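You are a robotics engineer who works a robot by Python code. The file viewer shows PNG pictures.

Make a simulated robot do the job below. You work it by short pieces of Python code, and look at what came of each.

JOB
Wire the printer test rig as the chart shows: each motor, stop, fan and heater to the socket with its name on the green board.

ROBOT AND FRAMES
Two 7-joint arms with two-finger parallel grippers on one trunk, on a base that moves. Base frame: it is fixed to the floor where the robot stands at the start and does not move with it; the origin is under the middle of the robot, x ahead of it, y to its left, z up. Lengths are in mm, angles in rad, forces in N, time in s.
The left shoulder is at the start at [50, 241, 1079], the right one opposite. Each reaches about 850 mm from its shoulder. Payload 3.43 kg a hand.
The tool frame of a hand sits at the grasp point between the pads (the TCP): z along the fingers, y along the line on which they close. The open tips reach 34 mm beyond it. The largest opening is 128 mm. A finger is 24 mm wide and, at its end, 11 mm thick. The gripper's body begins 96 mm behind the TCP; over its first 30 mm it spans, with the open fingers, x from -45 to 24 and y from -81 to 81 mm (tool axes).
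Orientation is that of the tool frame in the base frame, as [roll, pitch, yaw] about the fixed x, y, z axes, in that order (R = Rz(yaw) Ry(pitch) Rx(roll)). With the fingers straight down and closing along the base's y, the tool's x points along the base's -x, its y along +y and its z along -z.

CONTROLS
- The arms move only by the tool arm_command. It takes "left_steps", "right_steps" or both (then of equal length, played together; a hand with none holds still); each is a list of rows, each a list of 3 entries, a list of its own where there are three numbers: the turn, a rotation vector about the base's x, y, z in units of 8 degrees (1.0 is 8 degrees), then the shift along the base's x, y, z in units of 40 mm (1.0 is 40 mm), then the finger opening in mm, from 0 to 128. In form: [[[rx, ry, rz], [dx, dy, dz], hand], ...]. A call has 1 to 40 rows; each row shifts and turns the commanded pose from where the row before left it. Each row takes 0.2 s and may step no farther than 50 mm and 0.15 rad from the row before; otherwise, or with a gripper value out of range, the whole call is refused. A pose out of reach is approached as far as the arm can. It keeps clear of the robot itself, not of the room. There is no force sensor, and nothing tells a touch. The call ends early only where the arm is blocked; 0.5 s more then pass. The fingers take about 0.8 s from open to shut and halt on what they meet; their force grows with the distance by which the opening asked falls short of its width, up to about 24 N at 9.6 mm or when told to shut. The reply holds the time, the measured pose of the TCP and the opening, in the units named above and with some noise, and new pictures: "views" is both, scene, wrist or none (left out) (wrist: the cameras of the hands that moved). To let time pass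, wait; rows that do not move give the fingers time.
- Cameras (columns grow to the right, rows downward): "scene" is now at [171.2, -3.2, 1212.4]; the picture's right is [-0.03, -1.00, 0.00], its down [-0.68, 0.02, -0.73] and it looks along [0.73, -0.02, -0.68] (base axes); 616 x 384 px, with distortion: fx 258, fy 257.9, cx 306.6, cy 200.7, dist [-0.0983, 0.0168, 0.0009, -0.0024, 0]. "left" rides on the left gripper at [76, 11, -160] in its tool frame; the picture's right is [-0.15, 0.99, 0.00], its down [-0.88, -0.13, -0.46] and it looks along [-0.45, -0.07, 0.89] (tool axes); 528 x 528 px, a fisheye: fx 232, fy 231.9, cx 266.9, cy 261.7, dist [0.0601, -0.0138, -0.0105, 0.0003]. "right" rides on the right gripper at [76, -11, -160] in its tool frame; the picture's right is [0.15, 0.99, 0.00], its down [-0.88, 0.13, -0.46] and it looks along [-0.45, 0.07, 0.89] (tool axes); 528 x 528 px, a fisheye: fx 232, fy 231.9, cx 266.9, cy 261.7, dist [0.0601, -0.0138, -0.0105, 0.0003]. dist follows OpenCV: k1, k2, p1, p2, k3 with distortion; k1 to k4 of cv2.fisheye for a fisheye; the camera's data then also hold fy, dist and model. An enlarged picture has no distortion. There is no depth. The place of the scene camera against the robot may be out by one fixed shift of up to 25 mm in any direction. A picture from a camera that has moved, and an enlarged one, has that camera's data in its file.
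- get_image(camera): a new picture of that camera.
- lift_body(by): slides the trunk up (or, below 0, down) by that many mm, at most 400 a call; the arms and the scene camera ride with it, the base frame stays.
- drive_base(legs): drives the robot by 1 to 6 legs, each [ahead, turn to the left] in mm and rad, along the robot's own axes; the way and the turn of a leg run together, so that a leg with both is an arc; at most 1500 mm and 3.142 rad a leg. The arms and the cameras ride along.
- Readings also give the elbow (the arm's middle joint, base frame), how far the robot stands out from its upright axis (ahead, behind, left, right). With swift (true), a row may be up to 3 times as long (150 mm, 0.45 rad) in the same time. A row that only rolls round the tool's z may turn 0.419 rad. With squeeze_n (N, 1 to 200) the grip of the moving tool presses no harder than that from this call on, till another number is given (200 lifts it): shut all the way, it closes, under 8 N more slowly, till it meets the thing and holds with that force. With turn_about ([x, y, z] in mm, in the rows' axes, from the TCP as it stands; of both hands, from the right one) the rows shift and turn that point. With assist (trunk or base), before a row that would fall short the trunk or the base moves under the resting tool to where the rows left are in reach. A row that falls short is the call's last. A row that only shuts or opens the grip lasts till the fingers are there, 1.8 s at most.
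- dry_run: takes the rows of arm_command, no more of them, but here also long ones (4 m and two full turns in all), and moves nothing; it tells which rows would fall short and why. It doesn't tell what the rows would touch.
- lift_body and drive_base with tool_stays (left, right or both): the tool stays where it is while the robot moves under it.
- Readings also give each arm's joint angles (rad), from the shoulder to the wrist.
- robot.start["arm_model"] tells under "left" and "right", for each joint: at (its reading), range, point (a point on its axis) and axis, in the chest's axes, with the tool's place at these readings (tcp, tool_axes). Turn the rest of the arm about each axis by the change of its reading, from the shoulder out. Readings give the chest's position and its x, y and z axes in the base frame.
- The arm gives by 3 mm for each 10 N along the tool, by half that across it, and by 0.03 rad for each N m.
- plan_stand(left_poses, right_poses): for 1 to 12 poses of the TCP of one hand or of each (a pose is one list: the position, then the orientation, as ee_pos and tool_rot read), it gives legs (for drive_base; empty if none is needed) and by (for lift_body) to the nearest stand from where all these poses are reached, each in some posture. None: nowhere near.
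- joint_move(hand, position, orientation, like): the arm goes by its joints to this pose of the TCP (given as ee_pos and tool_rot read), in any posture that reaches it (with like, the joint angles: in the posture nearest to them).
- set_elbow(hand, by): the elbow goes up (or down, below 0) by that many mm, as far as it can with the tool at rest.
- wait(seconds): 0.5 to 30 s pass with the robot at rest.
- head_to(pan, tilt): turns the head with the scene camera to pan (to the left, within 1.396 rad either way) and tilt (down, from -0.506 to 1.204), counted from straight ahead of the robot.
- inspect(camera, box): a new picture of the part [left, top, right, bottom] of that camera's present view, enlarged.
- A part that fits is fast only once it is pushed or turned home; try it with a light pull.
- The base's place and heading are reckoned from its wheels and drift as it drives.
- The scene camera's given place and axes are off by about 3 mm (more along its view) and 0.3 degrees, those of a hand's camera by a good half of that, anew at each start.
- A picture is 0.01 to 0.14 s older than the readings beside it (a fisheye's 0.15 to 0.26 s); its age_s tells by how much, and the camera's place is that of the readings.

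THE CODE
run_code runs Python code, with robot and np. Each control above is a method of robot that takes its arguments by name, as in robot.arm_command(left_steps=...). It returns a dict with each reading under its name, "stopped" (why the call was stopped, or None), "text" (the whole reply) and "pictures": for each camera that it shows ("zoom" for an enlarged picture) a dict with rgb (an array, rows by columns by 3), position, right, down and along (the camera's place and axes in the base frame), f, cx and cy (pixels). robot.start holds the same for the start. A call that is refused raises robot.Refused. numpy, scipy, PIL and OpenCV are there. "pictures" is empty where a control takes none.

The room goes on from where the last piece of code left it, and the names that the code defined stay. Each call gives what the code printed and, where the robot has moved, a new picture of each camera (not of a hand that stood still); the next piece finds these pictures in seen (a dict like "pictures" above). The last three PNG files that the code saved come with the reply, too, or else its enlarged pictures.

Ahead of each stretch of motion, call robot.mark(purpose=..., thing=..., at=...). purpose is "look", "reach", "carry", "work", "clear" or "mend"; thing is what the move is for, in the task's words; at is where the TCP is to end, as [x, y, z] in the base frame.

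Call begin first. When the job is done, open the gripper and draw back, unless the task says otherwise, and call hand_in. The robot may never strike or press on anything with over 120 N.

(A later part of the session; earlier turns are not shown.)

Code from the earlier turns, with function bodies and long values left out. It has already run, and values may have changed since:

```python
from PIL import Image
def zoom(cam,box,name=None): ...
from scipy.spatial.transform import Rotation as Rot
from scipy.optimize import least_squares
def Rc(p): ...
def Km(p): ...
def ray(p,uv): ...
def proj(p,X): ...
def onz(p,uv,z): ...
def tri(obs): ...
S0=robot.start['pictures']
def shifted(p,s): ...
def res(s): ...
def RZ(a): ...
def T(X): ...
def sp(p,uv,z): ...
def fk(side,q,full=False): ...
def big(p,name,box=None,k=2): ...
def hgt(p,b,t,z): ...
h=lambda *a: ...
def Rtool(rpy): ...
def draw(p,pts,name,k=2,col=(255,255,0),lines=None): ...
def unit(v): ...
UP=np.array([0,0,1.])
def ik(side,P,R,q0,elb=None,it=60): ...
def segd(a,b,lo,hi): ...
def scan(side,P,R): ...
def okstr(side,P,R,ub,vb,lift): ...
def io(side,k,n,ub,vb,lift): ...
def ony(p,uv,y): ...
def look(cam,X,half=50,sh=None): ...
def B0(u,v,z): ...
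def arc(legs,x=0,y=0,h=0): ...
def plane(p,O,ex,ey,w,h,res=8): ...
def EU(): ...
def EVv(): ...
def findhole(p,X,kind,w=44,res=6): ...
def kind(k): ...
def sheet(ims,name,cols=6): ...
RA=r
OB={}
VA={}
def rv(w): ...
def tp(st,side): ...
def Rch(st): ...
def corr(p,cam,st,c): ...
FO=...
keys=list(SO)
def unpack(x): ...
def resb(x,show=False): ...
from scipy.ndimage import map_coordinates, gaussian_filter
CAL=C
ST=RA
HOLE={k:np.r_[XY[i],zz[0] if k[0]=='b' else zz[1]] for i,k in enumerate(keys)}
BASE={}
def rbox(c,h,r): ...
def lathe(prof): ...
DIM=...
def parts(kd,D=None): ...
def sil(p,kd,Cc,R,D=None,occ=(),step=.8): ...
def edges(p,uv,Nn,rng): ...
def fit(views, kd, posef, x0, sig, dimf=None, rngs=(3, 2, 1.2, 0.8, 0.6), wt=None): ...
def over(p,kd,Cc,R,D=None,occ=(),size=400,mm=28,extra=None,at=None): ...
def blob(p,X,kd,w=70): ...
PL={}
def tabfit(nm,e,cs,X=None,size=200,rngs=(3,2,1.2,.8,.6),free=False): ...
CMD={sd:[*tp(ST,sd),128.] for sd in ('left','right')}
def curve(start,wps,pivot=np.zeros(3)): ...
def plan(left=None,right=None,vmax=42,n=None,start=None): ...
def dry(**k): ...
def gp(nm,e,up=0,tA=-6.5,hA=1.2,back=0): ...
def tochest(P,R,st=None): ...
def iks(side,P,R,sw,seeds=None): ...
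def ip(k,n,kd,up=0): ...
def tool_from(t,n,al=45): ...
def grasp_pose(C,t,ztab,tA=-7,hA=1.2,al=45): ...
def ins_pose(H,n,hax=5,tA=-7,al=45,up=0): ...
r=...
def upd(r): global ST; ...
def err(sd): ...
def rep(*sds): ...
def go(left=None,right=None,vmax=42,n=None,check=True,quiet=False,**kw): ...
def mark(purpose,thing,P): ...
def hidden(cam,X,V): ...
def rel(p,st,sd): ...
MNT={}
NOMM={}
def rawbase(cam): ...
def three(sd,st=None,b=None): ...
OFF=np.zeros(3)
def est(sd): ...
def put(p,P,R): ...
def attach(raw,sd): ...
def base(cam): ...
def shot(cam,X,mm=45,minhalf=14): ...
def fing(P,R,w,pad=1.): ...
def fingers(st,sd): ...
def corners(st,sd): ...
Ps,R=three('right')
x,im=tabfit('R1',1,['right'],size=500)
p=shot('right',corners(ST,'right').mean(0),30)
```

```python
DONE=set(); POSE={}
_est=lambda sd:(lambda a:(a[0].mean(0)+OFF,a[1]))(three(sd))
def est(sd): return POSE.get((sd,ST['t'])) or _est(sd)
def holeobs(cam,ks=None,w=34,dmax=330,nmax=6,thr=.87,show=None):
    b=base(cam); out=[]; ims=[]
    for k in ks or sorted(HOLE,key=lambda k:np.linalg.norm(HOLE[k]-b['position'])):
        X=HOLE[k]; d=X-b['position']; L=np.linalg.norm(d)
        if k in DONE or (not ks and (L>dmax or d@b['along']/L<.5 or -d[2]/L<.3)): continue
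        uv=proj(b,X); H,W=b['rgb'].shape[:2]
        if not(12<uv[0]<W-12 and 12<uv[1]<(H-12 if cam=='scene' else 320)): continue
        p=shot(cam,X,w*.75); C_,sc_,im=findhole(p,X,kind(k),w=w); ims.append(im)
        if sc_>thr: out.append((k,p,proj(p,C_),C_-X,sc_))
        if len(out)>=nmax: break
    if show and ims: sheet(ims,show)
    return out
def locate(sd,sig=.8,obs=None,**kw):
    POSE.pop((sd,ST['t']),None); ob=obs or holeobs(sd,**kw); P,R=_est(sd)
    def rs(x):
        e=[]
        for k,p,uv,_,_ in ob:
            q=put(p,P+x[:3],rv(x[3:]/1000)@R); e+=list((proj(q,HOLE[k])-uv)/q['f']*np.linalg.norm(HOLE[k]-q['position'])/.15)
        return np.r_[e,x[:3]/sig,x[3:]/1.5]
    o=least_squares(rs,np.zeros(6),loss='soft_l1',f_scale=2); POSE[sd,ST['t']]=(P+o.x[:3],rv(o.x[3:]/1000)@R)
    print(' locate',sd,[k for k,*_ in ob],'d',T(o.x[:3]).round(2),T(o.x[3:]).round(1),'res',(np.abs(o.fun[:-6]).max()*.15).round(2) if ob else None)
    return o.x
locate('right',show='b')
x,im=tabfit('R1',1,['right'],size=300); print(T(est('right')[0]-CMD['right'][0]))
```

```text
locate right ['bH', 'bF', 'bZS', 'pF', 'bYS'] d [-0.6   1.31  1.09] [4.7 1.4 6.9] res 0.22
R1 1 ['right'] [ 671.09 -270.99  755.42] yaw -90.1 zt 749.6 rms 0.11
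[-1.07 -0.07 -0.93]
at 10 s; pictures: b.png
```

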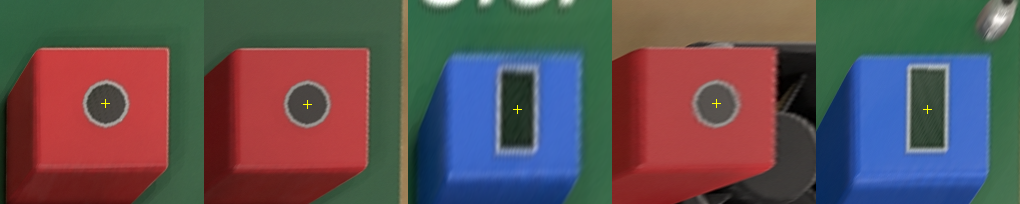

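```python
LOG={}  # (sd,t) -> dict(prior pose, rays in the camera's own axes)
def cray(p,b,uv): return Rc(b).T@ray(p,uv)
for sd in('left','right'):
    b=BASE[sd,6.4]; Ps,R=three(sd,RA,b)
    LOG[sd,6.4]=dict(P=Ps.mean(0),R=R,ep=0,obs=[(k,cray(VA[sd,k],b,OB[sd,k][0])) for k in keys if OB[sd,k][1]>.9])
FC=[(sd,cray(p,BASE[sd,6.4],uv),np.array([sx,sy,1]),64.) for c,p,sd,sx,sy,uv in FO if c==sd]
SOB=[(k,VA['scene',k],OB['scene',k][0]) for k in keys if OB['scene',k][1]>.88]
def logobs(sd,ob):
    P,R=_est(sd); LOG[sd,ST['t']]=dict(P=P-OFF,R=R,ep=EPOCH,obs=[(k,MNT[sd][1].T@p['tool'][1].T@ray(p,uv)) for k,p,uv,_,_ in ob])
EPOCH=0
logobs('right',holeobs('right',nmax=10))
def bundle():
    L=[k for k in LOG if LOG[k]['ep']==0]; H0=np.array([HOLE[k] for k in keys])
    def un(x):
        M={sd:(NOMM[sd][0]+x[6*i:6*i+3],rv(x[6*i+3:6*i+6]/1000)@NOMM[sd][1]) for i,sd in enumerate(('left','right'))}
        Hh={k:np.r_[x[23+2*i:25+2*i],x[18] if k[0]=='b' else x[19]] for i,k in enumerate(keys)}
        Ps={k:(LOG[k]['P']+x[59+6*i:62+6*i],rv(x[62+6*i:65+6*i]/1000)@LOG[k]['R']) for i,k in enumerate(L)}
        return M,x[12:18]*[1,1,1,.001,.001,.001],Hh,x[20:23],Ps
    def rs(x):
        M,cs,Hh,fg,Ps=un(x); e=[]
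        for (sd,t),(P,R) in Ps.items():
            for k,d in LOG[sd,t]['obs']: e+=list(np.cross(M[sd][1].T@(R.T@(Hh[k]-P)-M[sd][0]),d)/.15)
        for sd,d,sg,g in FC: e+=list(np.cross(M[sd][1].T@(sg*(fg+[0,g,0])-M[sd][0]),d)/.25)
        for k,p,uv in SOB:
            q=corr(p,'scene',RA,cs); e+=list((proj(q,Hh[k])-uv)/q['f']*np.linalg.norm(Hh[k]-q['position'])/.15)
        for c,p,sd,sx,sy,uv in FO:
            if c=='scene':
                P,R=Ps[sd,6.4]; X=P+R@[sx*fg[0],sy*(64+fg[1]),fg[2]]; q=corr(p,c,RA,cs); e+=list((proj(q,X)-uv)/q['f']*np.linalg.norm(X-q['position'])/.3)
        return np.r_[e,x[:12]/np.tile([1.5]*3+[2.5]*3,2),x[12:18]/([15]*3+[5]*3),(fg-[11.8,.9,34])/[.2,.5,.3],x[59:]/np.tile([.65]*3+[1.5]*3,len(L))]
    x0=np.r_[np.zeros(12),CAL['scene']*[1,1,1,1000,1000,1000],HOLE['bY'][2],HOLE['pX'][2],11.8,.9,34,H0[:,:2].ravel(),np.zeros(6*len(L))]
    o=least_squares(rs,x0,loss='soft_l1',f_scale=2); x=o.x; print('cost',o.cost,'mounts',x[:12].reshape(2,6).round(1).tolist(),'scene',x[12:18],'z',x[18:20],'fg',x[20:23])
    print(np.array([np.r_[T(a[:3]),T(a[3:])] for a in x[59:].reshape(-1,6)]).round(1).tolist())
    return un(x)
M_,cs_,H_,fg_,Ps_=bundle()
print({k:T(H_[k]).round(1).tolist() for k in keys})
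```

```text
cost 24.550925145244815 mounts [[0.7, 1.3, -0.2, 2.5, 0.6, 1.4], [1.6, 0.6, -2.8, -3.1, 2.6, 2.4]] scene [ 11.41 -18.36  -7.75  -4.93  -1.11   6.07] z [783.25 781.36] fg [11.71  1.   34.01]
[[0.0, 0.1, -0.1, -1.0, 0.1, -0.7], [-0.1, -0.8, -0.2, -0.5, -0.9, -1.8], [0.1, 0.7, 0.3, 2.0, 2.0, 2.6]]
{'bY': [848.2, -38.2, 783.3], 'bE': [848.2, -93.3, 783.3], 'bX': [773.1, -38.0, 783.3], 'bZ': [773.0, -93.1, 783.3], 'bXS': [878.2, -153.4, 783.3], 'bYS': [878.1, -208.6, 783.3], 'bZS': [818.1, -153.4, 783.3], 'bH': [758.0, -153.3, 783.3], 'bF': [758.0, -208.4, 783.3], 'pX': [873.1, 212.1, 781.4], 'pZ': [873.1, 92.0, 781.4], 'pE': [753.2, 152.3, 781.4], 'pY': [753.0, 32.1, 781.4], 'pXS': [862.8, -384.0, 781.4], 'pYS': [862.8, -469.2, 781.4], 'pZS': [863.0, -298.7, 781.4], 'pH': [752.8, -414.1, 781.4], 'pF': [752.9, -293.7, 781.4]}
at 10 s; pictures: 285_zoom.png, 286_zoom.png, 287_zoom.png
```

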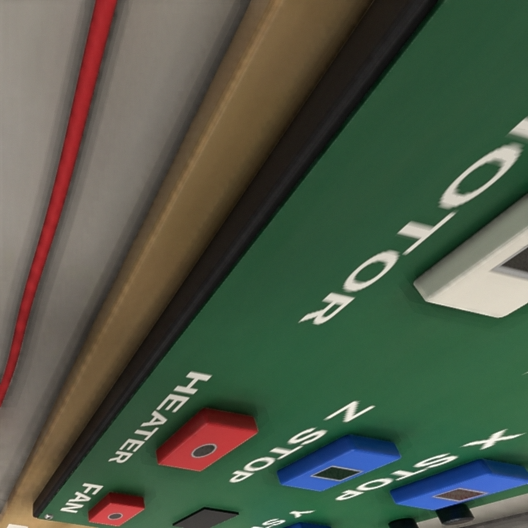

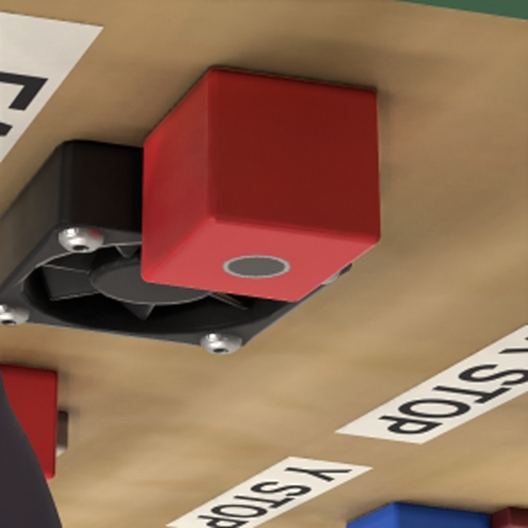

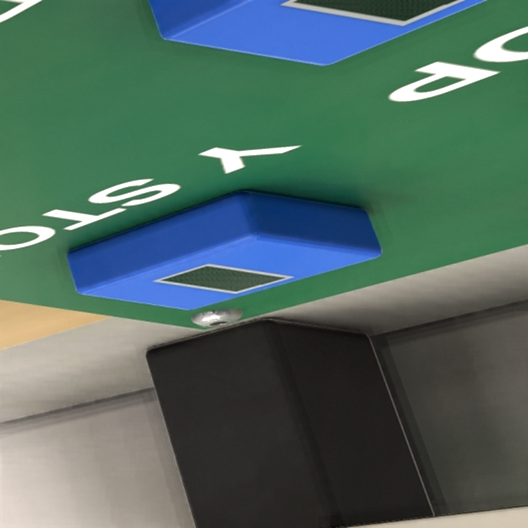

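```python
MNT=M_;CAL['scene']=cs_;HOLE=H_;ZT=749.35;POSE={(sd,t):v for (sd,t),v in Ps_.items()}
for k in PL: PL[k][0][2]=ZT+DIM[k[0][0]]['H']/2
def aim(sd,P,R):
    Pe,Re=est(sd); Pc,Rc_=CMD[sd][:2]; dR=Rc_@Re.T
    return P+(Pc-Pe),dR@R
def pre(sd,nm,e,sxy=.6,size=300):
    kd=nm[0]; X0,yw=PL[nm,e]; P,R=est(sd); w=ST[sd+'_gripper_width']; p=shot(sd,X0,30); oc=fing(P,R,w)
    pf=lambda x,p:(np.r_[x[:2],X0[2]]-x[3:6],RZ(x[2]))
    x,s_,rms=fit([(p,oc)],kd,pf,np.r_[X0[:2],yw,0,0,0],[sxy,sxy,.02,.6,.6,.6],rngs=(2.5,1.6,1.2,.8,.6))
    print(' pre',nm,e,'plug d',T(np.r_[x[:2]-X0[:2],0])[:2].round(2),'yaw d',np.degrees(x[2]-yw).round(1),'hand d',T(x[3:]).round(2),'rms',round(rms,2))
    PL[nm,e]=(np.r_[x[:2],X0[2]],x[2]); POSE[sd,ST['t']]=(P+x[3:],R)
    return over(p,kd,*pf(x,p),occ=oc,size=size,mm=22)
HELD={}
def shut(sd,w=0):
    r=robot.arm_command(**{sd+'_steps':[[[0,0,0],[0,0,0],w]]}); upd(r); CMD[sd][2]=float(w)
def grasp(sd,nm,e,tA=-6.5,hA=1.1):
    P,R=gp(nm,e,tA=tA,hA=hA); Pc,Rc_=aim(sd,P,R); g=CMD[sd][2]
    if not go(**{sd:[(1,Pc+UP*7,Rc_,g),(1.8,Pc,Rc_,g)]},n=4,quiet=True): return
    shut(sd); rep(sd); Cc,yw=PL[nm,e]
    HELD[sd]=dict(kd=nm[0],C=R.T@(Cc-P),R=R.T@RZ(yw)); HELD[sd]['C0']=HELD[sd]['C'].copy();HELD[sd]['R0']=HELD[sd]['R'].copy()
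def inhand(sd,sig=(1.5,.5,1.5,.03,.05,.02),size=400,extra=(),rngs=(2.5,1.6,1.2,.8,.6),occ=()):
    h=HELD[sd]; P,R=est(sd); p=shot(sd,P+R@(h['C']+h['R'][:,0]*5),28); oc=fingers(ST,sd)+list(occ)
    pf=lambda x,p:(P+R@(h['C']+h['R']@x[:3]),R@h['R']@rv(x[3:]))
    vs=[(p,oc)]+[(q,oc) for q in extra]
    x,s_,rms=fit(vs,h['kd'],pf,np.zeros(6),sig,rngs=rngs); Cw,Rw=pf(x,p)
    h['C']=R.T@(Cw-P);h['R']=R.T@Rw
    print(' inhand',sd,'step',x[:3].round(2),np.degrees(x[3:]).round(1),'total',(h['R0'].T@(h['C']-h['C0'])).round(2),np.degrees(Rot.from_matrix(h['R0'].T@h['R']).as_rotvec()).round(1),'sd',s_[:3].round(2),np.degrees(s_[3:]).round(1),'rms',round(rms,2))
    return [over(q,h['kd'],Cw,Rw,occ=oc,size=size,mm=22) for q,_ in vs]
im=pre('right','R1',1)
grasp('right','R1',1)
sheet([im]+inhand('right',size=500),'a')
```

```text
pre R1 1 plug d [0.32 0.09] yaw d 0.1 hand d [-0.32 -0.09  0.27] rms 0.11
right at [ 672.4 -249.   783.5] err [ 0.35 -0.4  -0.95] mrad [-3.  0.  5.] w 10.8 q [ 1.74  0.35 -2.2   1.89 -1.65  1.76 -0.07] chest z 1078.6
 inhand right step [ 0.27 -0.27  0.07] [0.1 0.9 0.2] total [ 0.27 -0.27  0.07] [0.1 0.9 0.2] sd [1.29 0.17 0.62] [1.7 0.8 0.7] rms 0.1
at 12 s; pictures: scene, right, a.png
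```

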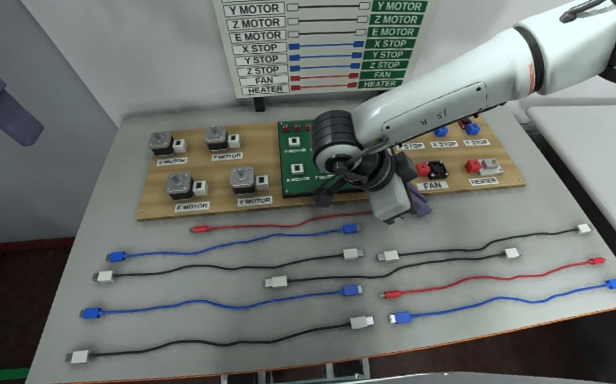

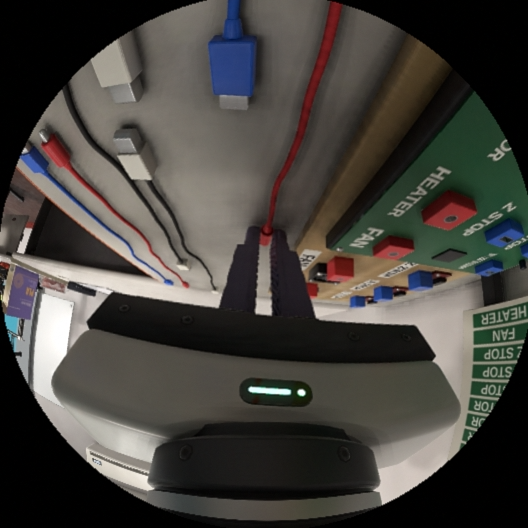

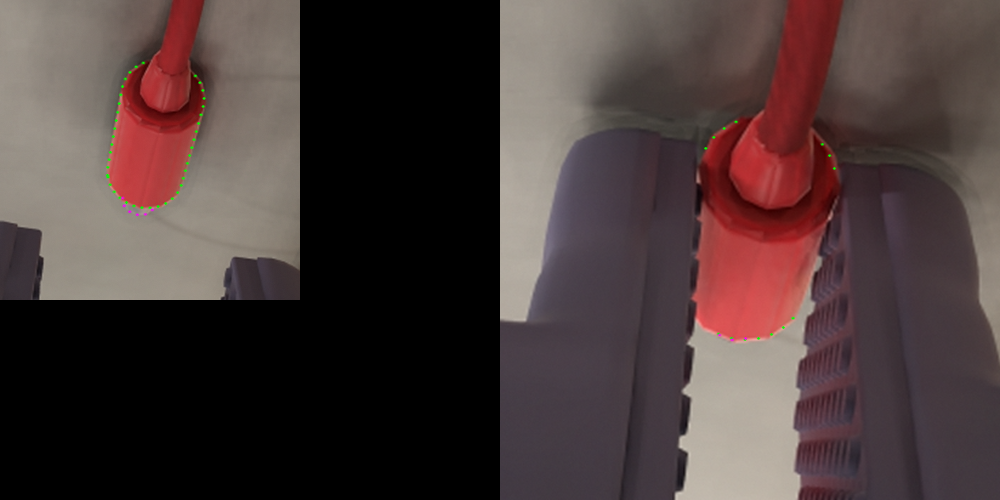

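```python
def Rdown(n): n=n*EVv(); return np.array([-UP,np.cross(n,-UP),n]).T
def hold(sd,Cw,Rw): h=HELD[sd]; R=Rw@h['R'].T; return Cw-R@h['C'],R
def W(u,v,z): return B0(u,v,z)
P,R=CMD['right'][:2]; P2,R2=hold('right',W(678,-195,825),Rdown(-1))
mark('carry','fan lead, right plug',P2)
go(right=[(.3,P+UP*28+EVv()*10,R,0),(1.6,P2,R2,0)])
ims=inhand('right'); 
p=shot('scene',W(678,-195,820),40); Pe,Re=est('right');h=HELD['right']
ims.append(over(p,'R',Pe+Re@h['C'],Re@h['R'],occ=fingers(ST,'right'),mm=35,extra=corners(ST,'right')))
sheet(ims,'a')
P,R=gp('R1',0,up=90,back=4); print(iks('left',*tochest(P,R),35))
```

```text
17 rows
right at [ 680.5 -221.9  846.7] err [ 2.06  0.45 -1.06] mrad [2. 1. 3.] w 10.7 q [ 1.59  1.33 -1.79  1.92 -0.89  1.04 -1.27] chest z 1077.2
 inhand right step [-0.28  0.11 -0.01] [-0.  -0.8 -0. ] total [-0.01 -0.16  0.07] [0.  0.1 0.2] sd [1.3  0.16 0.6 ] [1.7 0.8 0.7] rms 0.08
[array([ 1.94, -0.02, -2.07,  1.66, -1.25,  1.85, -0.06]), array([-1.21, -3.12,  1.07,  1.66, -1.25,  1.85, -0.06]), array([ 1.94, -0.02, -2.07,  1.66,  1.89, -1.85,  3.08])]
at 16 s; pictures: scene, right, a.png
```

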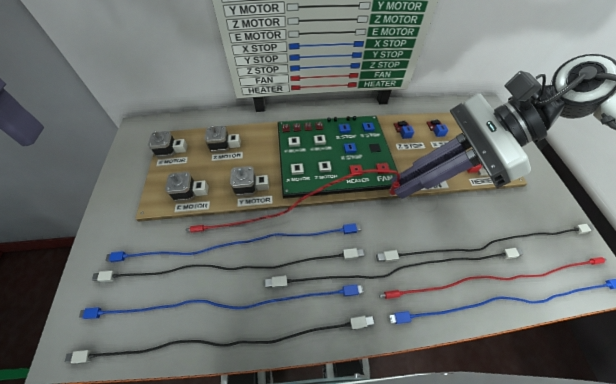

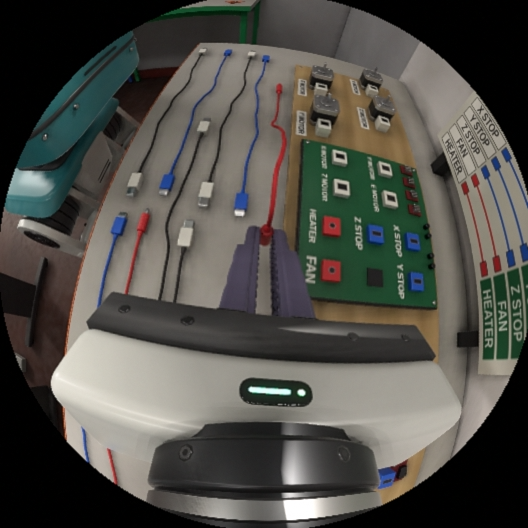

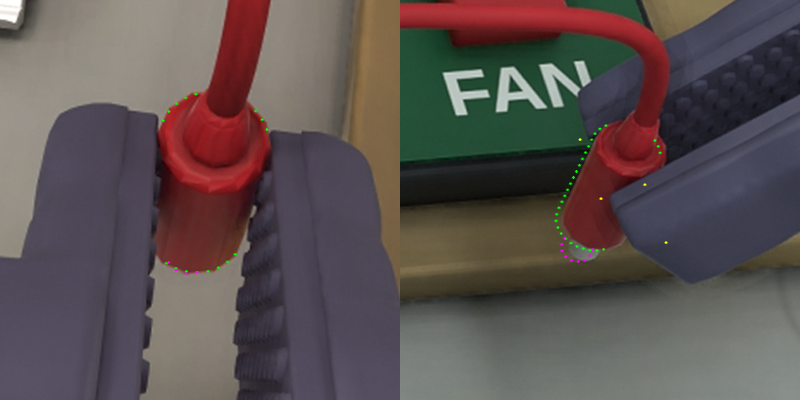

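```python
SC={}
def scorr(raw):
    q=corr(raw,'scene',ST,CAL['scene']); x=SC.get(ST['t'])
    if x is not None:
        q['position']=q['position']+x[:3]
        for k in('right','down','along'): q[k]=rv(x[3:]/1000)@q[k]
    return q
def base(cam): return scorr(rawbase(cam)) if cam=='scene' else attach(rawbase(cam),cam)
def shot(cam,X,mm=45,minhalf=14):
    p=base(cam); u,v=proj(p,X); H,W_=p['rgb'].shape[:2]
    d=np.linalg.norm(X-p['position']) if cam!='scene' else (X-p['position'])@p['along']
    hy=max(mm*p['f']/d,minhalf); hx=hy*W_/H
    u=np.clip(u,hx,W_-hx);v=np.clip(v,hy,H-hy)
    raw=zoom(cam,[int(round(t)) for t in (u-hx,v-hy,u+hx,v+hy)])
    q=scorr(raw) if cam=='scene' else attach(raw,cam); q['cam']=cam
    return q
def scenereg(ks=None,sig=(1.5,2.),**kw):
    SC.pop(ST['t'],None); ob=holeobs('scene',ks or ['bF','pX','pYS','bX','pE','pH','bXS','pZ','pZS','bZ','pY','bE','pF','pXS','bH','bY','bYS','bZS'],nmax=kw.pop('nmax',8),**kw)
    def rs(x):
        e=[]
        for k,p,uv,_,_ in ob:
            q=dict(p); q['position']=p['position']+x[:3]
            for a in('right','down','along'): q[a]=rv(x[3:]/1000)@p[a]
            e+=list((proj(q,HOLE[k])-uv)/q['f']*np.linalg.norm(HOLE[k]-q['position'])/.15)
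        return np.r_[e,x[:3]/sig[0],x[3:]/sig[1]]
    o=least_squares(rs,np.zeros(6),loss='soft_l1',f_scale=2); SC[ST['t']]=o.x
    print(' scenereg',len(ob),'d',T(o.x[:3]).round(2),T(o.x[3:]).round(1),'res',(np.abs(o.fun[:-6]).max()*.15).round(2)); return ob
def search(nm,e,cam='scene',span=14,yspan=.3):
    # coarse search of a plug lying on the table by outline contrast
    kd=nm[0];X0,yw=PL[nm,e]; p=shot(cam,X0,34+span); g=gaussian_filter(np.sqrt(p['rgb'].astype(np.float32))*16,(2,2,0)); best=(-1,)
    d=np.arange(-span,span+.1,1.); DD=np.array([[a,b,0] for a in d for b in d])
    for y in yw+np.arange(-yspan,yspan+.01,.075):
        S_,sc=sil(p,kd,X0,RZ(y),step=1.5); X=S_[0][4];Nn=S_[0][3]
        uv=proj(p,(X[None]+DD[:,None]).reshape(-1,3)).reshape(len(DD),-1,2)
        sm=lambda Q:np.stack([map_coordinates(g[...,c],[Q[...,1],Q[...,0]],order=1,mode='nearest') for c in range(3)],-1)
        i_,o_=sm(uv-Nn*sc*1.1),sm(uv+Nn*sc*1.1); col={'R':[1,-.5,-.5],'B':[-.6,-.4,1],'W':[.33,.33,.33]}[kd]
        s_=np.clip((i_-o_)@col,-30,40 if kd!='W' else 18).mean(1); i=s_.argmax()
        if s_[i]>best[0]: best=(s_[i],X0+DD[i],y)
    PL[nm,e]=best[1:]; x,im=tabfit(nm,e,[cam],size=300,rngs=(2,1.2,.8,.6)); PL[nm,e]=(x[:3],x[3]); return im[0]
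scenereg()
im=search('R1',0)
P,R=gp('R1',0,up=90,back=4); q=iks('left',*tochest(P,R),38)[0]; print(q)
sheet([im],'a')
```

```text
scenereg 8 d [-0.13  0.12  0.02] [-0.2 -0.2 -0. ] res 0.06
R1 0 ['scene'] [674.16 155.69 755.18] yaw 91.8 zt 749.35 rms 0.08
[ 1.97 -0.02 -2.11  1.65 -1.21  1.81 -0.07]
at 16 s; pictures: a.png
```

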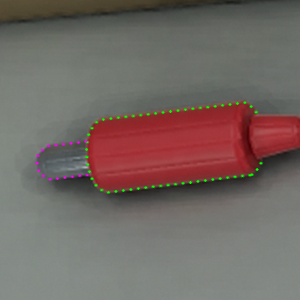

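```python
q0=np.array(ST['left_joint angles'])
for s_ in np.linspace(0,1,9):
    Pp,Rr,pts,_=fk('left',q0+(q-q0)*s_,True); f=lambda X:T(Rch(ST)@X+ST['chest position']).round()
    print(round(s_,2),'tcp',f(Pp),'wrist',f(pts[5]),'elbow',f(pts[3]))
print('chart',[T(tri([(scorr(rawbase('scene')),a),(corr(S0['scene'],'scene',robot.start,CAL['scene']),b)])[0]).round() for a,b in[((236,98),(199,136))]])
```

```text
0.0 tcp [ 640.  276. 1063.] wrist [ 640.  277. 1299.] elbow [ 411.  471. 1284.]
0.12 tcp [ 636.  353. 1044.] wrist [ 629.  405. 1274.] elbow [ 361.  527. 1215.]
0.25 tcp [634. 371. 991.] wrist [ 634.  478. 1201.] elbow [ 354.  556. 1126.]
0.38 tcp [644. 326. 936.] wrist [ 673.  472. 1119.] elbow [ 393.  554. 1045.]
0.5 tcp [651. 240. 901.] wrist [ 727.  390. 1067.] elbow [466. 523. 997.]
0.62 tcp [642. 153. 883.] wrist [ 760.  261. 1056.] elbow [550. 467. 996.]
0.75 tcp [624.  99. 866.] wrist [ 751.  124. 1064.] elbow [ 617.  392. 1039.]
0.88 tcp [629.  94. 853.] wrist [ 712.   18. 1060.] elbow [ 647.  308. 1110.]
1.0 tcp [675. 130. 873.] wrist [ 680.  -37. 1040.] elbow [ 633.  221. 1187.]
chart [array([1002.,   95.,  788.])]
at 16 s; pictures: none, as the robot has not moved
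```

```python
def rpy(R): return Rot.from_matrix(R).as_euler('xyz').tolist()
mark('reach','fan lead, left plug',gp('R1',0)[0])
r=robot.joint_move(hand='left',position=P.tolist(),orientation=rpy(R),like=q.tolist()); upd(r); CMD['left']=[P,R,128.]; rep('left')
P,R=gp('R1',0,up=26,back=4)
go(left=[(1,P,R,24)],n=5)
ob=holeobs('left',nmax=8); logobs('left',ob); locate('left',obs=ob)
sheet([pre('left','R1',0)],'a')
```

```text
Traceback (most recent call last):
  File "code36", line 3, in <module>
    r=robot.joint_move(hand='left',position=P.tolist(),orientation=rpy(R),like=q.tolist()); upd(r); CMD['left']=[P,R,128.]; rep('left')
Refused: it found no way there; nothing moved
at 16 s; pictures: scene
```

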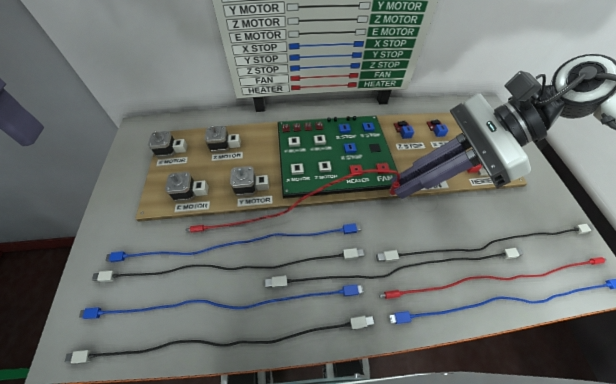

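```python
dry(left=[(1,P,R,24)])
P1,R1_=gp('R1',0); dry(left=[(1,P,R,24),(1.3,P1,R1_,24)])
P2,R2_=ip('bF',1,'R',up=20); dry(left=[(1,P,R,24),(1.3,P1,R1_,24),(2.6,P2+EVv()*100,R2_,24)])
print(robot.plan_stand(left_poses=[[*P.tolist(),*rpy(R)]])['text'],P,rpy(R))
Image.new('RGB',(8,8)).save('a.png')
```

```text
15 rows: left hand would fall short: row 9, 10, 11, 12, 13, 14, 15 (row 9: joint 1, 2 at its end (1 is at the shoulder); short by 25.0 mm and 0.14 rad; another posture of the arm reaches the last pose; with assist the robot looks for a place from which the rows are in reach)
20 rows: left hand would fall short: row 9, 10, 11, 12, 13, 14, 15, 17, 20 (row 9: joint 1, 2, 6 at its end (1 is at the shoulder); short by 18.0 mm and 0.122 rad; another posture of the arm reaches the last pose; with assist the robot looks for a place from which the rows are in reach)
39 rows: left hand would fall short: row 9, 10, 11, 12, 13, 14, 15, 19 (row 9: joint 1, 2, 6 at its end (1 is at the shoulder); short by 23.0 mm and 0.14 rad; another posture of the arm reaches the last pose; with assist the robot looks for a place from which the rows are in reach)
legs: []
by: 0.0 [630.33 273.98 873.08] [3.141592653589793, 0.7853981633974483, -1.3198296621957306]
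at 16 s; pictures: scene, a.png
```

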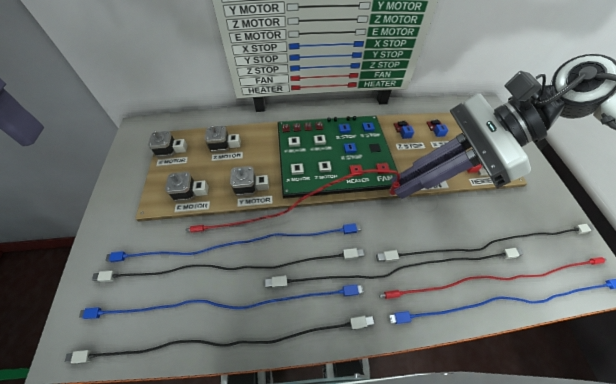

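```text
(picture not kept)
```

```python
def sweep(sd,q):
    q0=np.array(ST[sd+'_joint angles']); return np.array([T(Rch(ST)@fk(sd,q0+(q-q0)*s_)[0]+ST['chest position']) for s_ in np.linspace(0,1,15)])
ok=False
for up,dv,sw in [(110,0,30),(130,40,30),(150,80,30),(170,110,20),(200,130,10)]:
    P,R=gp('R1',0,up=up,back=-dv); q=iks('left',*tochest(P,R),sw)[0]; S_=sweep('left',q); print(up,dv,q,'min z',S_[:,2].min().round(),'u',S_[:,0].min().round(),S_[:,0].max().round())
    try:
        r=robot.joint_move(hand='left',position=P.tolist(),orientation=rpy(R),like=[float(t) for t in q]); ok=True; break
    except robot.Refused as ex: print(ex)
if ok:
    upd(r); CMD['left']=[P,R,128.]; rep('left'); print(r['text'])
```

```text
110 0 [ 1.92  0.05 -1.99  1.67 -1.28  1.94 -0.05] min z 869.0 u 629.0 675.0
it found no way there; nothing moved
130 40 [ 1.98  0.18 -2.    1.79 -1.28  1.95 -0.07] min z 884.0 u 623.0 674.0
it found no way there; nothing moved
150 80 [ 2.04  0.31 -2.01  1.89 -1.29  1.96 -0.12] min z 895.0 u 617.0 672.0
it found no way there; nothing moved
170 110 [ 1.96  0.46 -1.86  1.94 -1.38  2.13 -0.14] min z 902.0 u 606.0 671.0
it found no way there; nothing moved
200 130 [ 1.87  0.55 -1.67  1.96 -1.43  2.31 -0.17] min z 917.0 u 596.0 671.0
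it found no way there; nothing moved
at 16 s; pictures: scene
```

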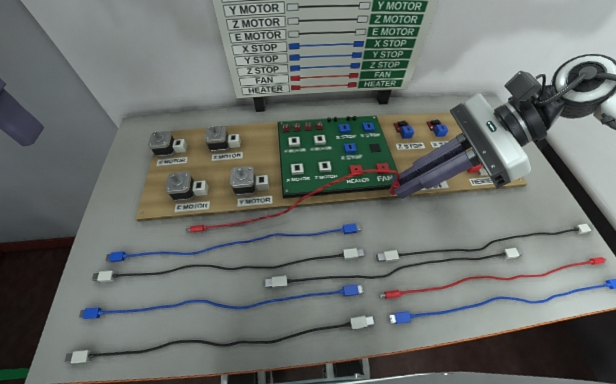

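```python
P,R=gp('R1',0,up=130,back=4); qg=iks('left',*tochest(P,R),38)[0]; q0=np.array(ST['left_joint angles']); ok=False
for s_ in (.8,.65,.55,.45,.38):
    q=q0+(qg-q0)*s_; P,R=fk('left',q); P=Rch(ST)@P+ST['chest position']; R=Rch(ST)@R; print(s_,q,T(P))
    try:
        r=robot.joint_move(hand='left',position=P.tolist(),orientation=rpy(R),like=[float(t) for t in q]); ok=True; break
    except robot.Refused as ex: print(ex)
if ok:
    upd(r); CMD['left']=[P,R,128.]; rep('left'); print(r['text'])
```

```text
0.8 [ 1.59  0.46 -1.52  1.72 -1.09  1.82 -0.56] [629.31  98.86 892.19]
it found no way there; nothing moved
0.65 [ 1.25  0.81 -1.11  1.77 -1.04  1.77 -0.91] [642.68 148.01 906.34]
left at [642.4 148.7 906.7] err [-0.26  0.72  0.36] mrad [-0.  1. -2.] w 128.1 q [ 1.21  0.8  -1.07  1.76 -1.06  1.79 -0.9 ] chest z 1081.1
t: 19.1
left_ee_pos: [594.4, 285.5, 906.7]
left_tool_rot: [2.761, -0.602, -1.64]
left_gripper_width: 128.1
left_joint angles: [1.211, 0.796, -1.07, 1.765, -1.058, 1.787, -0.904]
left_elbow: [451.3, 568.0, 1008.9]
right_ee_pos: [712.2, -67.8, 846.5]
right_tool_rot: [-3.132, -0.769, 1.792]
right_gripper_width: 10.7
right_joint angles: [1.59, 1.333, -1.803, 1.922, -0.888, 1.033, -1.279]
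right_elbow: [528.9, -426.5, 1082.0]
trunk travel left (down, up): [-250.0, 151.0]
robot x, y, heading: [281.7, 72.6, 0.204]
stands out: [527.0, 280.0, 523.0, 601.0]
chest position: [281.9, 72.5, 1081.1]
chest axes: [[0.9788, 0.2048, 0.0001], [-0.2048, 0.9788, -0.0001], [-0.0001, 0.0, 1.0]]
head pan, tilt: [-0.099, 1.019]
at 19 s; pictures: scene, left
```

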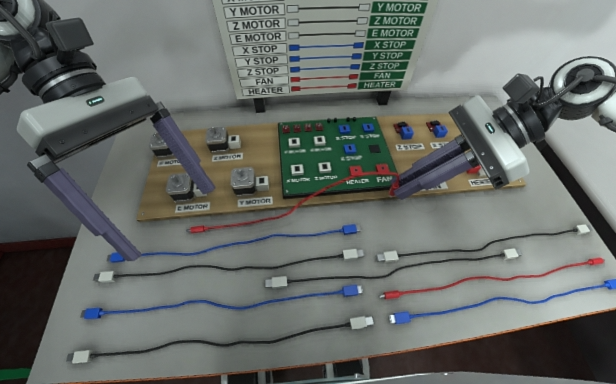

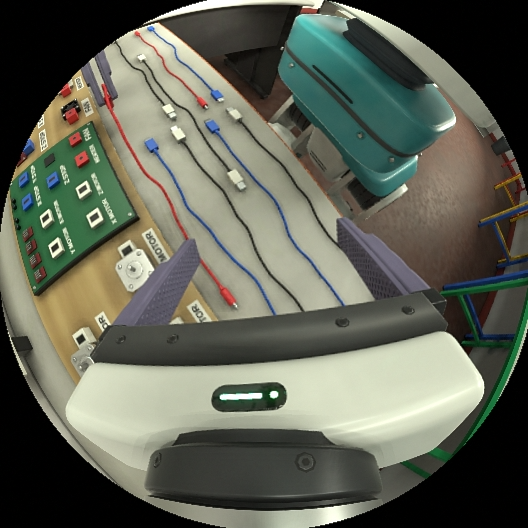

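```python
belly=attach(zoom('left',[280,10,470,215]),'left'); Image.fromarray(belly['rgb']).save('b.png')
logobs('left',holeobs('left',nmax=10))
P,R=gp('R1',0,up=26,back=4)
if go(left=[(1,P+UP*45,R,24),(1.5,P,R,24)]):
    ob=holeobs('left',nmax=8); logobs('left',ob); locate('left',obs=ob)
    sheet([pre('left','R1',0)],'a')
```

```text
19 rows
left at [675.2 130.4 809. ] err [ 0.25  0.79 -0.08] mrad [ 3.  2. -0.] w 24.0 q [ 1.83 -0.07 -2.19  1.6  -1.3   1.73 -0.03] chest z 1079.2
 locate left ['pY', 'pE', 'pZ'] d [-0.07 -1.2   1.49] [-0.1  1.  -2.1] res 0.09
 pre R1 0 plug d [-0.07 -0.04] yaw d -0.1 hand d [0.07 0.04 0.19] rms 0.11
at 23 s; pictures: scene, left, b.png, a.png
```

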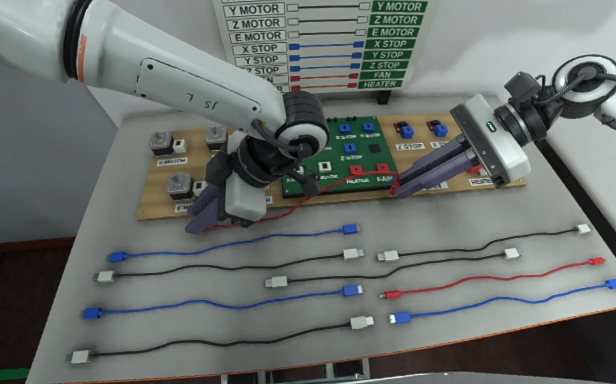

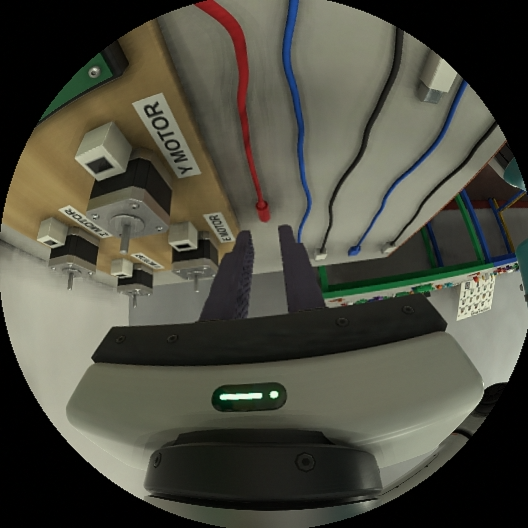

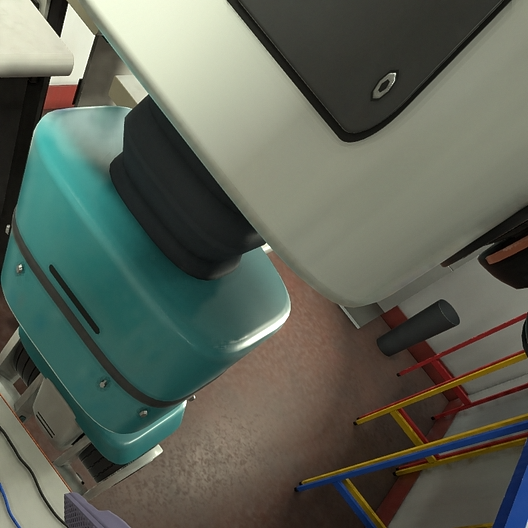

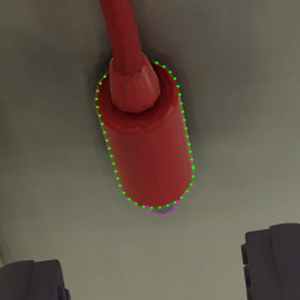

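```python
grasp('left','R1',0); ims=inhand('left',size=300)
def over_hole(sd,k,n,gap):
    return hold(sd,HOLE[k]+UP*(12+DIM[HELD[sd]['kd']]['tl']+gap),Rdown(n))
if 9<ST['left_gripper_width']<13:
    P,R=CMD['left'][:2]; Pr,Rr=CMD['right'][:2]
    Lh=over_hole('left','bF',1,18); Rh=over_hole('right','pF',-1,18)
    mark('carry','fan lead',Lh[0])
    go(left=[(.3,P+UP*30-EVv()*12,R,0),(1.9,*hold('left',W(668,-195,897),Rdown(1)),0),(2.7,*Lh,0)],
       right=[(.3,Pr,Rr,0),(1.9,*hold('right',W(665,-294,897),Rdown(-1)),0),(2.7,*Rh,0)])
sheet(ims,'a')
```

```text
left at [674.7 132.6 782. ] err [ 0.33 -1.1   0.19] mrad [ 7.  2. -2.] w 10.5 q [ 1.77 -0.08 -2.23  1.58 -1.34  1.7  -0.02] chest z 1079.2
 inhand left step [0.93 0.01 1.63] [-0.   1.1  0.1] total [0.93 0.01 1.63] [-0.   1.1  0.1] sd [1.32 0.26 0.61] [1.7 0.9 0.9] rms 0.13
22 rows
left at [ 758.8 -182.7  845.2] err [ 0.8   0.01 -0.44] mrad [-3.  2.  1.] w 10.5 q [ 1.46  0.12 -1.63  1.37 -1.36  0.75 -0.45] chest z 1082.2
right at [ 752.4 -320.2  841.9] err [-0.78  1.11 -0.47] mrad [-4.  1.  6.] w 10.7 q [ 1.54  1.21 -1.75  1.39 -0.74  1.31 -1.6 ] chest z 1082.2
at 30 s; pictures: scene, right, left, a.png
```

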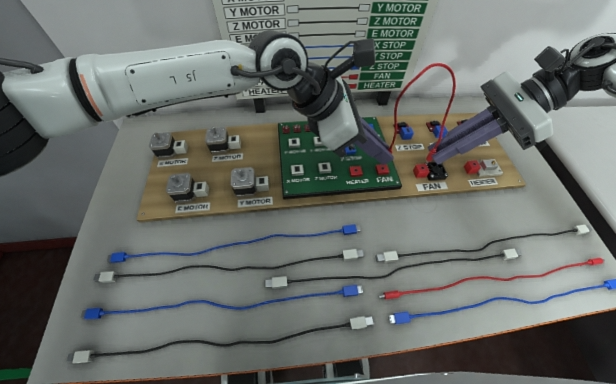

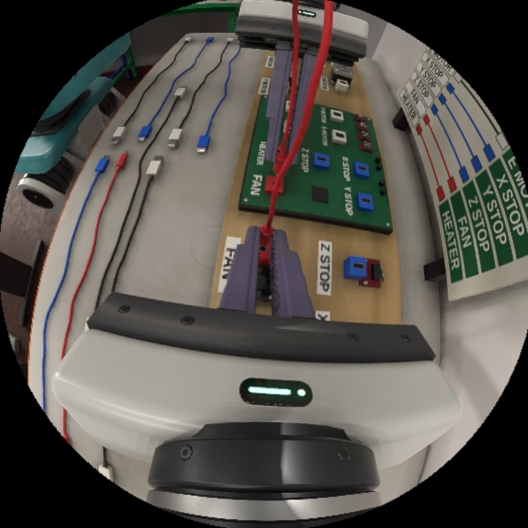

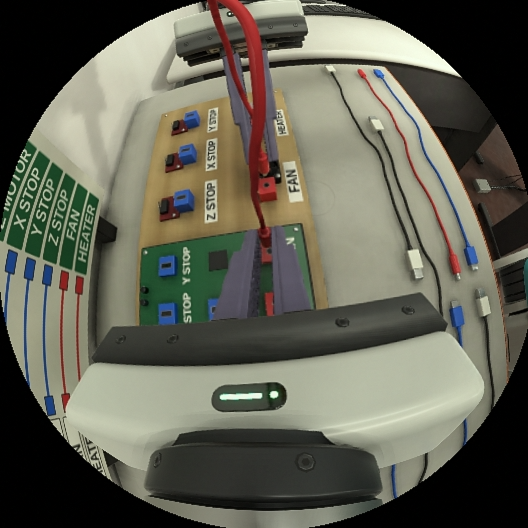

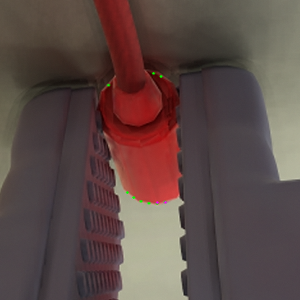

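```python
def holeline(k):
    kd=kind(k)
    if kd=='R': a=np.linspace(0,2*np.pi,16,endpoint=False); Q=np.c_[np.cos(a),np.sin(a)]*3.05
    else:
        hu,hv={'W':(6,4.4),'B':(6.3,2.65)}[kd]; s_=np.linspace(-1,1,5)
        Q=np.array([(a*hu,b*hv) for a in s_ for b in s_ if max(abs(a),abs(b))==1])
    return HOLE[k]+Q[:,:1]*EU()+Q[:,1:]*EVv()
def plugw(sd): P,R=est(sd); h=HELD[sd]; return P+R@h['C'],R@h['R']
def tipw(sd): Cw,Rw=plugw(sd); return Cw+Rw[:,0]*(12+DIM[HELD[sd]['kd']]['tl'])
OTH=dict(left='right',right='left')
def regall(sds=('left','right'),scene=True):
    for sd in sds:
        ob=holeobs(sd,nmax=6); logobs(sd,ob); locate(sd,obs=ob)
    if scene: scenereg(sorted(HOLE,key=lambda k:np.linalg.norm(HOLE[k]-(est('left')[0]+est('right')[0])/2)),nmax=8)
def survey(sd,k,n,cs=('scene','other'),size=330,sig=(1.5,.6,1.5,.03,.04,.02),rngs=(2.5,1.6,1.2,.8,.6),wt=None):
    h=HELD[sd]; P,R=est(sd); Cw,Rw=plugw(sd); oc=fingers(ST,'left')+fingers(ST,'right')
    vs=[(shot({'other':OTH[sd],'own':sd}.get(c,c),Cw+Rw[:,0]*12,32),oc) for c in ('own',)+tuple(cs)]
    # the hand's own position may be off too; the own camera sees only the place in the hand
    pf=lambda x,p:(P+R@(h['C']+h['R']@x[:3])+(0 if p['cam']==sd else x[6:9]),R@h['R']@rv(x[3:6]))
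    x,s_,rms=fit(vs,h['kd'],pf,np.zeros(9),list(sig)+[.25,.25,.4],rngs=rngs,wt=wt)
    ims=[over(p,h['kd'],*pf(x,p),occ=oc,size=size,mm=27,extra=holeline(k),at=(Cw+HOLE[k])/2+UP*3) for p,_ in vs]
    h['C']=h['C']+h['R']@x[:3];h['R']=h['R']@rv(x[3:6]); POSE[sd,ST['t']]=(P+x[6:9],R); Cw,Rw=plugw(sd)
    print(' ',sd,k,'tip-hole',T(tipw(sd)-HOLE[k]).round(2),'tilt deg',np.degrees(T(Rot.from_matrix(Rw@Rdown(n).T).as_rotvec())).round(1),'| in hand',(h['R0'].T@(h['C']-h['C0'])).round(1),np.degrees(Rot.from_matrix(h['R0'].T@h['R']).as_rotvec()).round(1),'hand d',T(x[6:]).round(2),'rms',round(rms,2))
    return ims
regall()
sheet(survey('left','bF',1,size=400)+survey('right','pF',-1,size=400),'a',cols=3)
```

```text
locate left ['bXS', 'bYS', 'pZS'] d [-0.69  0.07 -0.33] [ 0.3  0.2 -0.4] res 0.05
 locate right ['pZS', 'bYS'] d [ 0.12 -1.02 -0.57] [-0.5  0.2 -0.2] res 0.02
 scenereg 8 d [-0.13  0.02 -0.07] [ 0.  -0.4 -0.1] res 0.04
  left bF tip-hole [ 0.74  0.22 16.07] tilt deg [ 1.2 -0.4  0. ] | in hand [ 2.  -0.1  1.1] [-0.1 -0.2 -0.5] hand d [ 0.11 -0.02 -0.06] rms 0.08
  right pF tip-hole [-0.49 -2.12 17.12] tilt deg [-0.6  0.5  0.1] | in hand [-0.4 -0.3  0.3] [ 0.1 -0.2 -0.3] hand d [-0.17 -0.01  0.02] rms 0.11
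at 30 s; pictures: a.png
```

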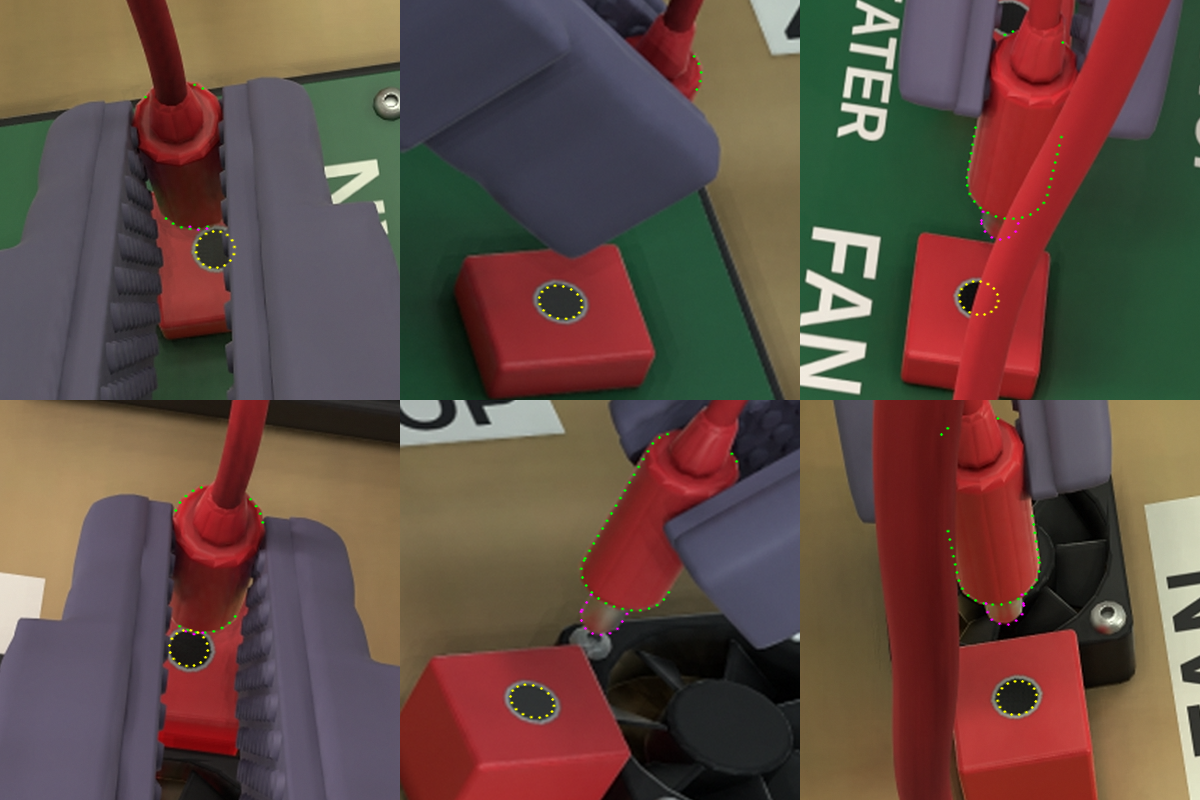

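```python
JOB=dict(left=('bF',1),right=('pF',-1))
def toward(gap,sds=None,n=3,rot=True,**kw):
    wp={}
    for sd in sds or JOB:
        k,nn=JOB[sd]
        if rot: P,R=aim(sd,*over_hole(sd,k,nn,gap))
        else: P,R=CMD[sd][0]+HOLE[k]+UP*gap-tipw(sd),CMD[sd][1]
        wp[sd]=[(1,P,R,CMD[sd][2])]
    return go(**wp,n=n,**kw)
def predict(prev):
    # after a small move: carry the last visual pose forward by the command
    for sd,(Pe,Re,Pc,Rc_) in prev.items(): POSE[sd,ST['t']]=(Pe+CMD[sd][0]-Pc,CMD[sd][1]@Rc_.T@Re)
def snap(): return {sd:(*est(sd),CMD[sd][0].copy(),CMD[sd][1].copy()) for sd in CMD}
mark('work','fan lead, plugs into the FAN sockets',over_hole('left','bF',1,-9)[0])
toward(2)
regall()
TIGHT=(.4,.3,.4,.01,.015,.01)
sheet(survey('left','bF',1,sig=TIGHT)+survey('right','pF',-1,sig=TIGHT),'a',cols=3)
```

```text
3 rows
left at [ 759.5 -180.8  830.9] err [ 1.94  1.19 -0.13] mrad [ 2. -3.  1.] w 10.5 q [ 1.42  0.12 -1.64  1.36 -1.37  0.72 -0.47] chest z 1082.2
right at [ 754.5 -319.2  826.4] err [ 1.26  0.48 -0.59] mrad [-5. -2.  3.] w 10.7 q [ 1.5   1.2  -1.75  1.38 -0.73  1.27 -1.64] chest z 1082.2
 locate left ['bXS', 'bYS', 'pZS'] d [-0.86 -1.14  0.39] [-0.3 -0.  -0.4] res 0.08
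 locate right ['pZS', 'bYS', 'bZS'] d [-0.27 -0.97  0.7 ] [0.2 0.1 0.5] res 0.08
code16:17: RuntimeWarning: divide by zero encountered in divide
  wgt=np.clip(((lo+hi)/2-sub)/(hi-lo)*3+.5,0,1)*(sd<.9)
code16:17: RuntimeWarning: invalid value encountered in divide
  wgt=np.clip(((lo+hi)/2-sub)/(hi-lo)*3+.5,0,1)*(sd<.9)
Traceback (most recent call last):
  File "code34", line 18, in scenereg
    SC.pop(ST['t'],None); ob=holeobs('scene',ks or ['bF','pX','pYS','bX','pE','pH','bXS','pZ','pZS','bZ','pY','bE','pF','pXS','bH','bY','bYS','bZS'],nmax=kw.pop('nmax',8),**kw)
                             ~~~~~~~^^^^^^^^^^^^^^^^^^^^^^^^^^^^^^^^^^^^^^^^^^^^^^^^^^^^^^^^^^^^^^^^^^^^^^^^^^^^^^^^^^^^^^^^^^^^^^^^^^^^^^^^^^^^^^^^^^^^^^^^^^^^^^^^^^^^^^^^^^^^
  File "code30", line 11, in holeobs
    p=shot(cam,X,w*.75); C_,sc_,im=findhole(p,X,kind(k),w=w); ims.append(im)
                                   ~~~~~~~~^^^^^^^^^^^^^^^^^
  File "code16", line 19, in findhole
    im=im.copy(); q=((C-G[0,0])@np.array([-EVv(),-EU()]).T*res); cv2.drawMarker(im,tuple(int(round(t)) for t in q),(255,255,0),0,9,1)
                                                                                   ~~~~~^^^^^^^^^^^^^^^^^^^^^^^^^^
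  File "code16", line 19, in <genexpr>
    im=im.copy(); q=((C-G[0,0])@np.array([-EVv(),-EU()]).T*res); cv2.drawMarker(im,tuple(int(round(t)) for t in q),(255,255,0),0,9,1)
                                                                                             ~~~~~^^^
ValueError: cannot convert float NaN to integer
at 31 s; pictures: scene, right, left, 409_zoom.png, 410_zoom.png, 411_zoom.png
```

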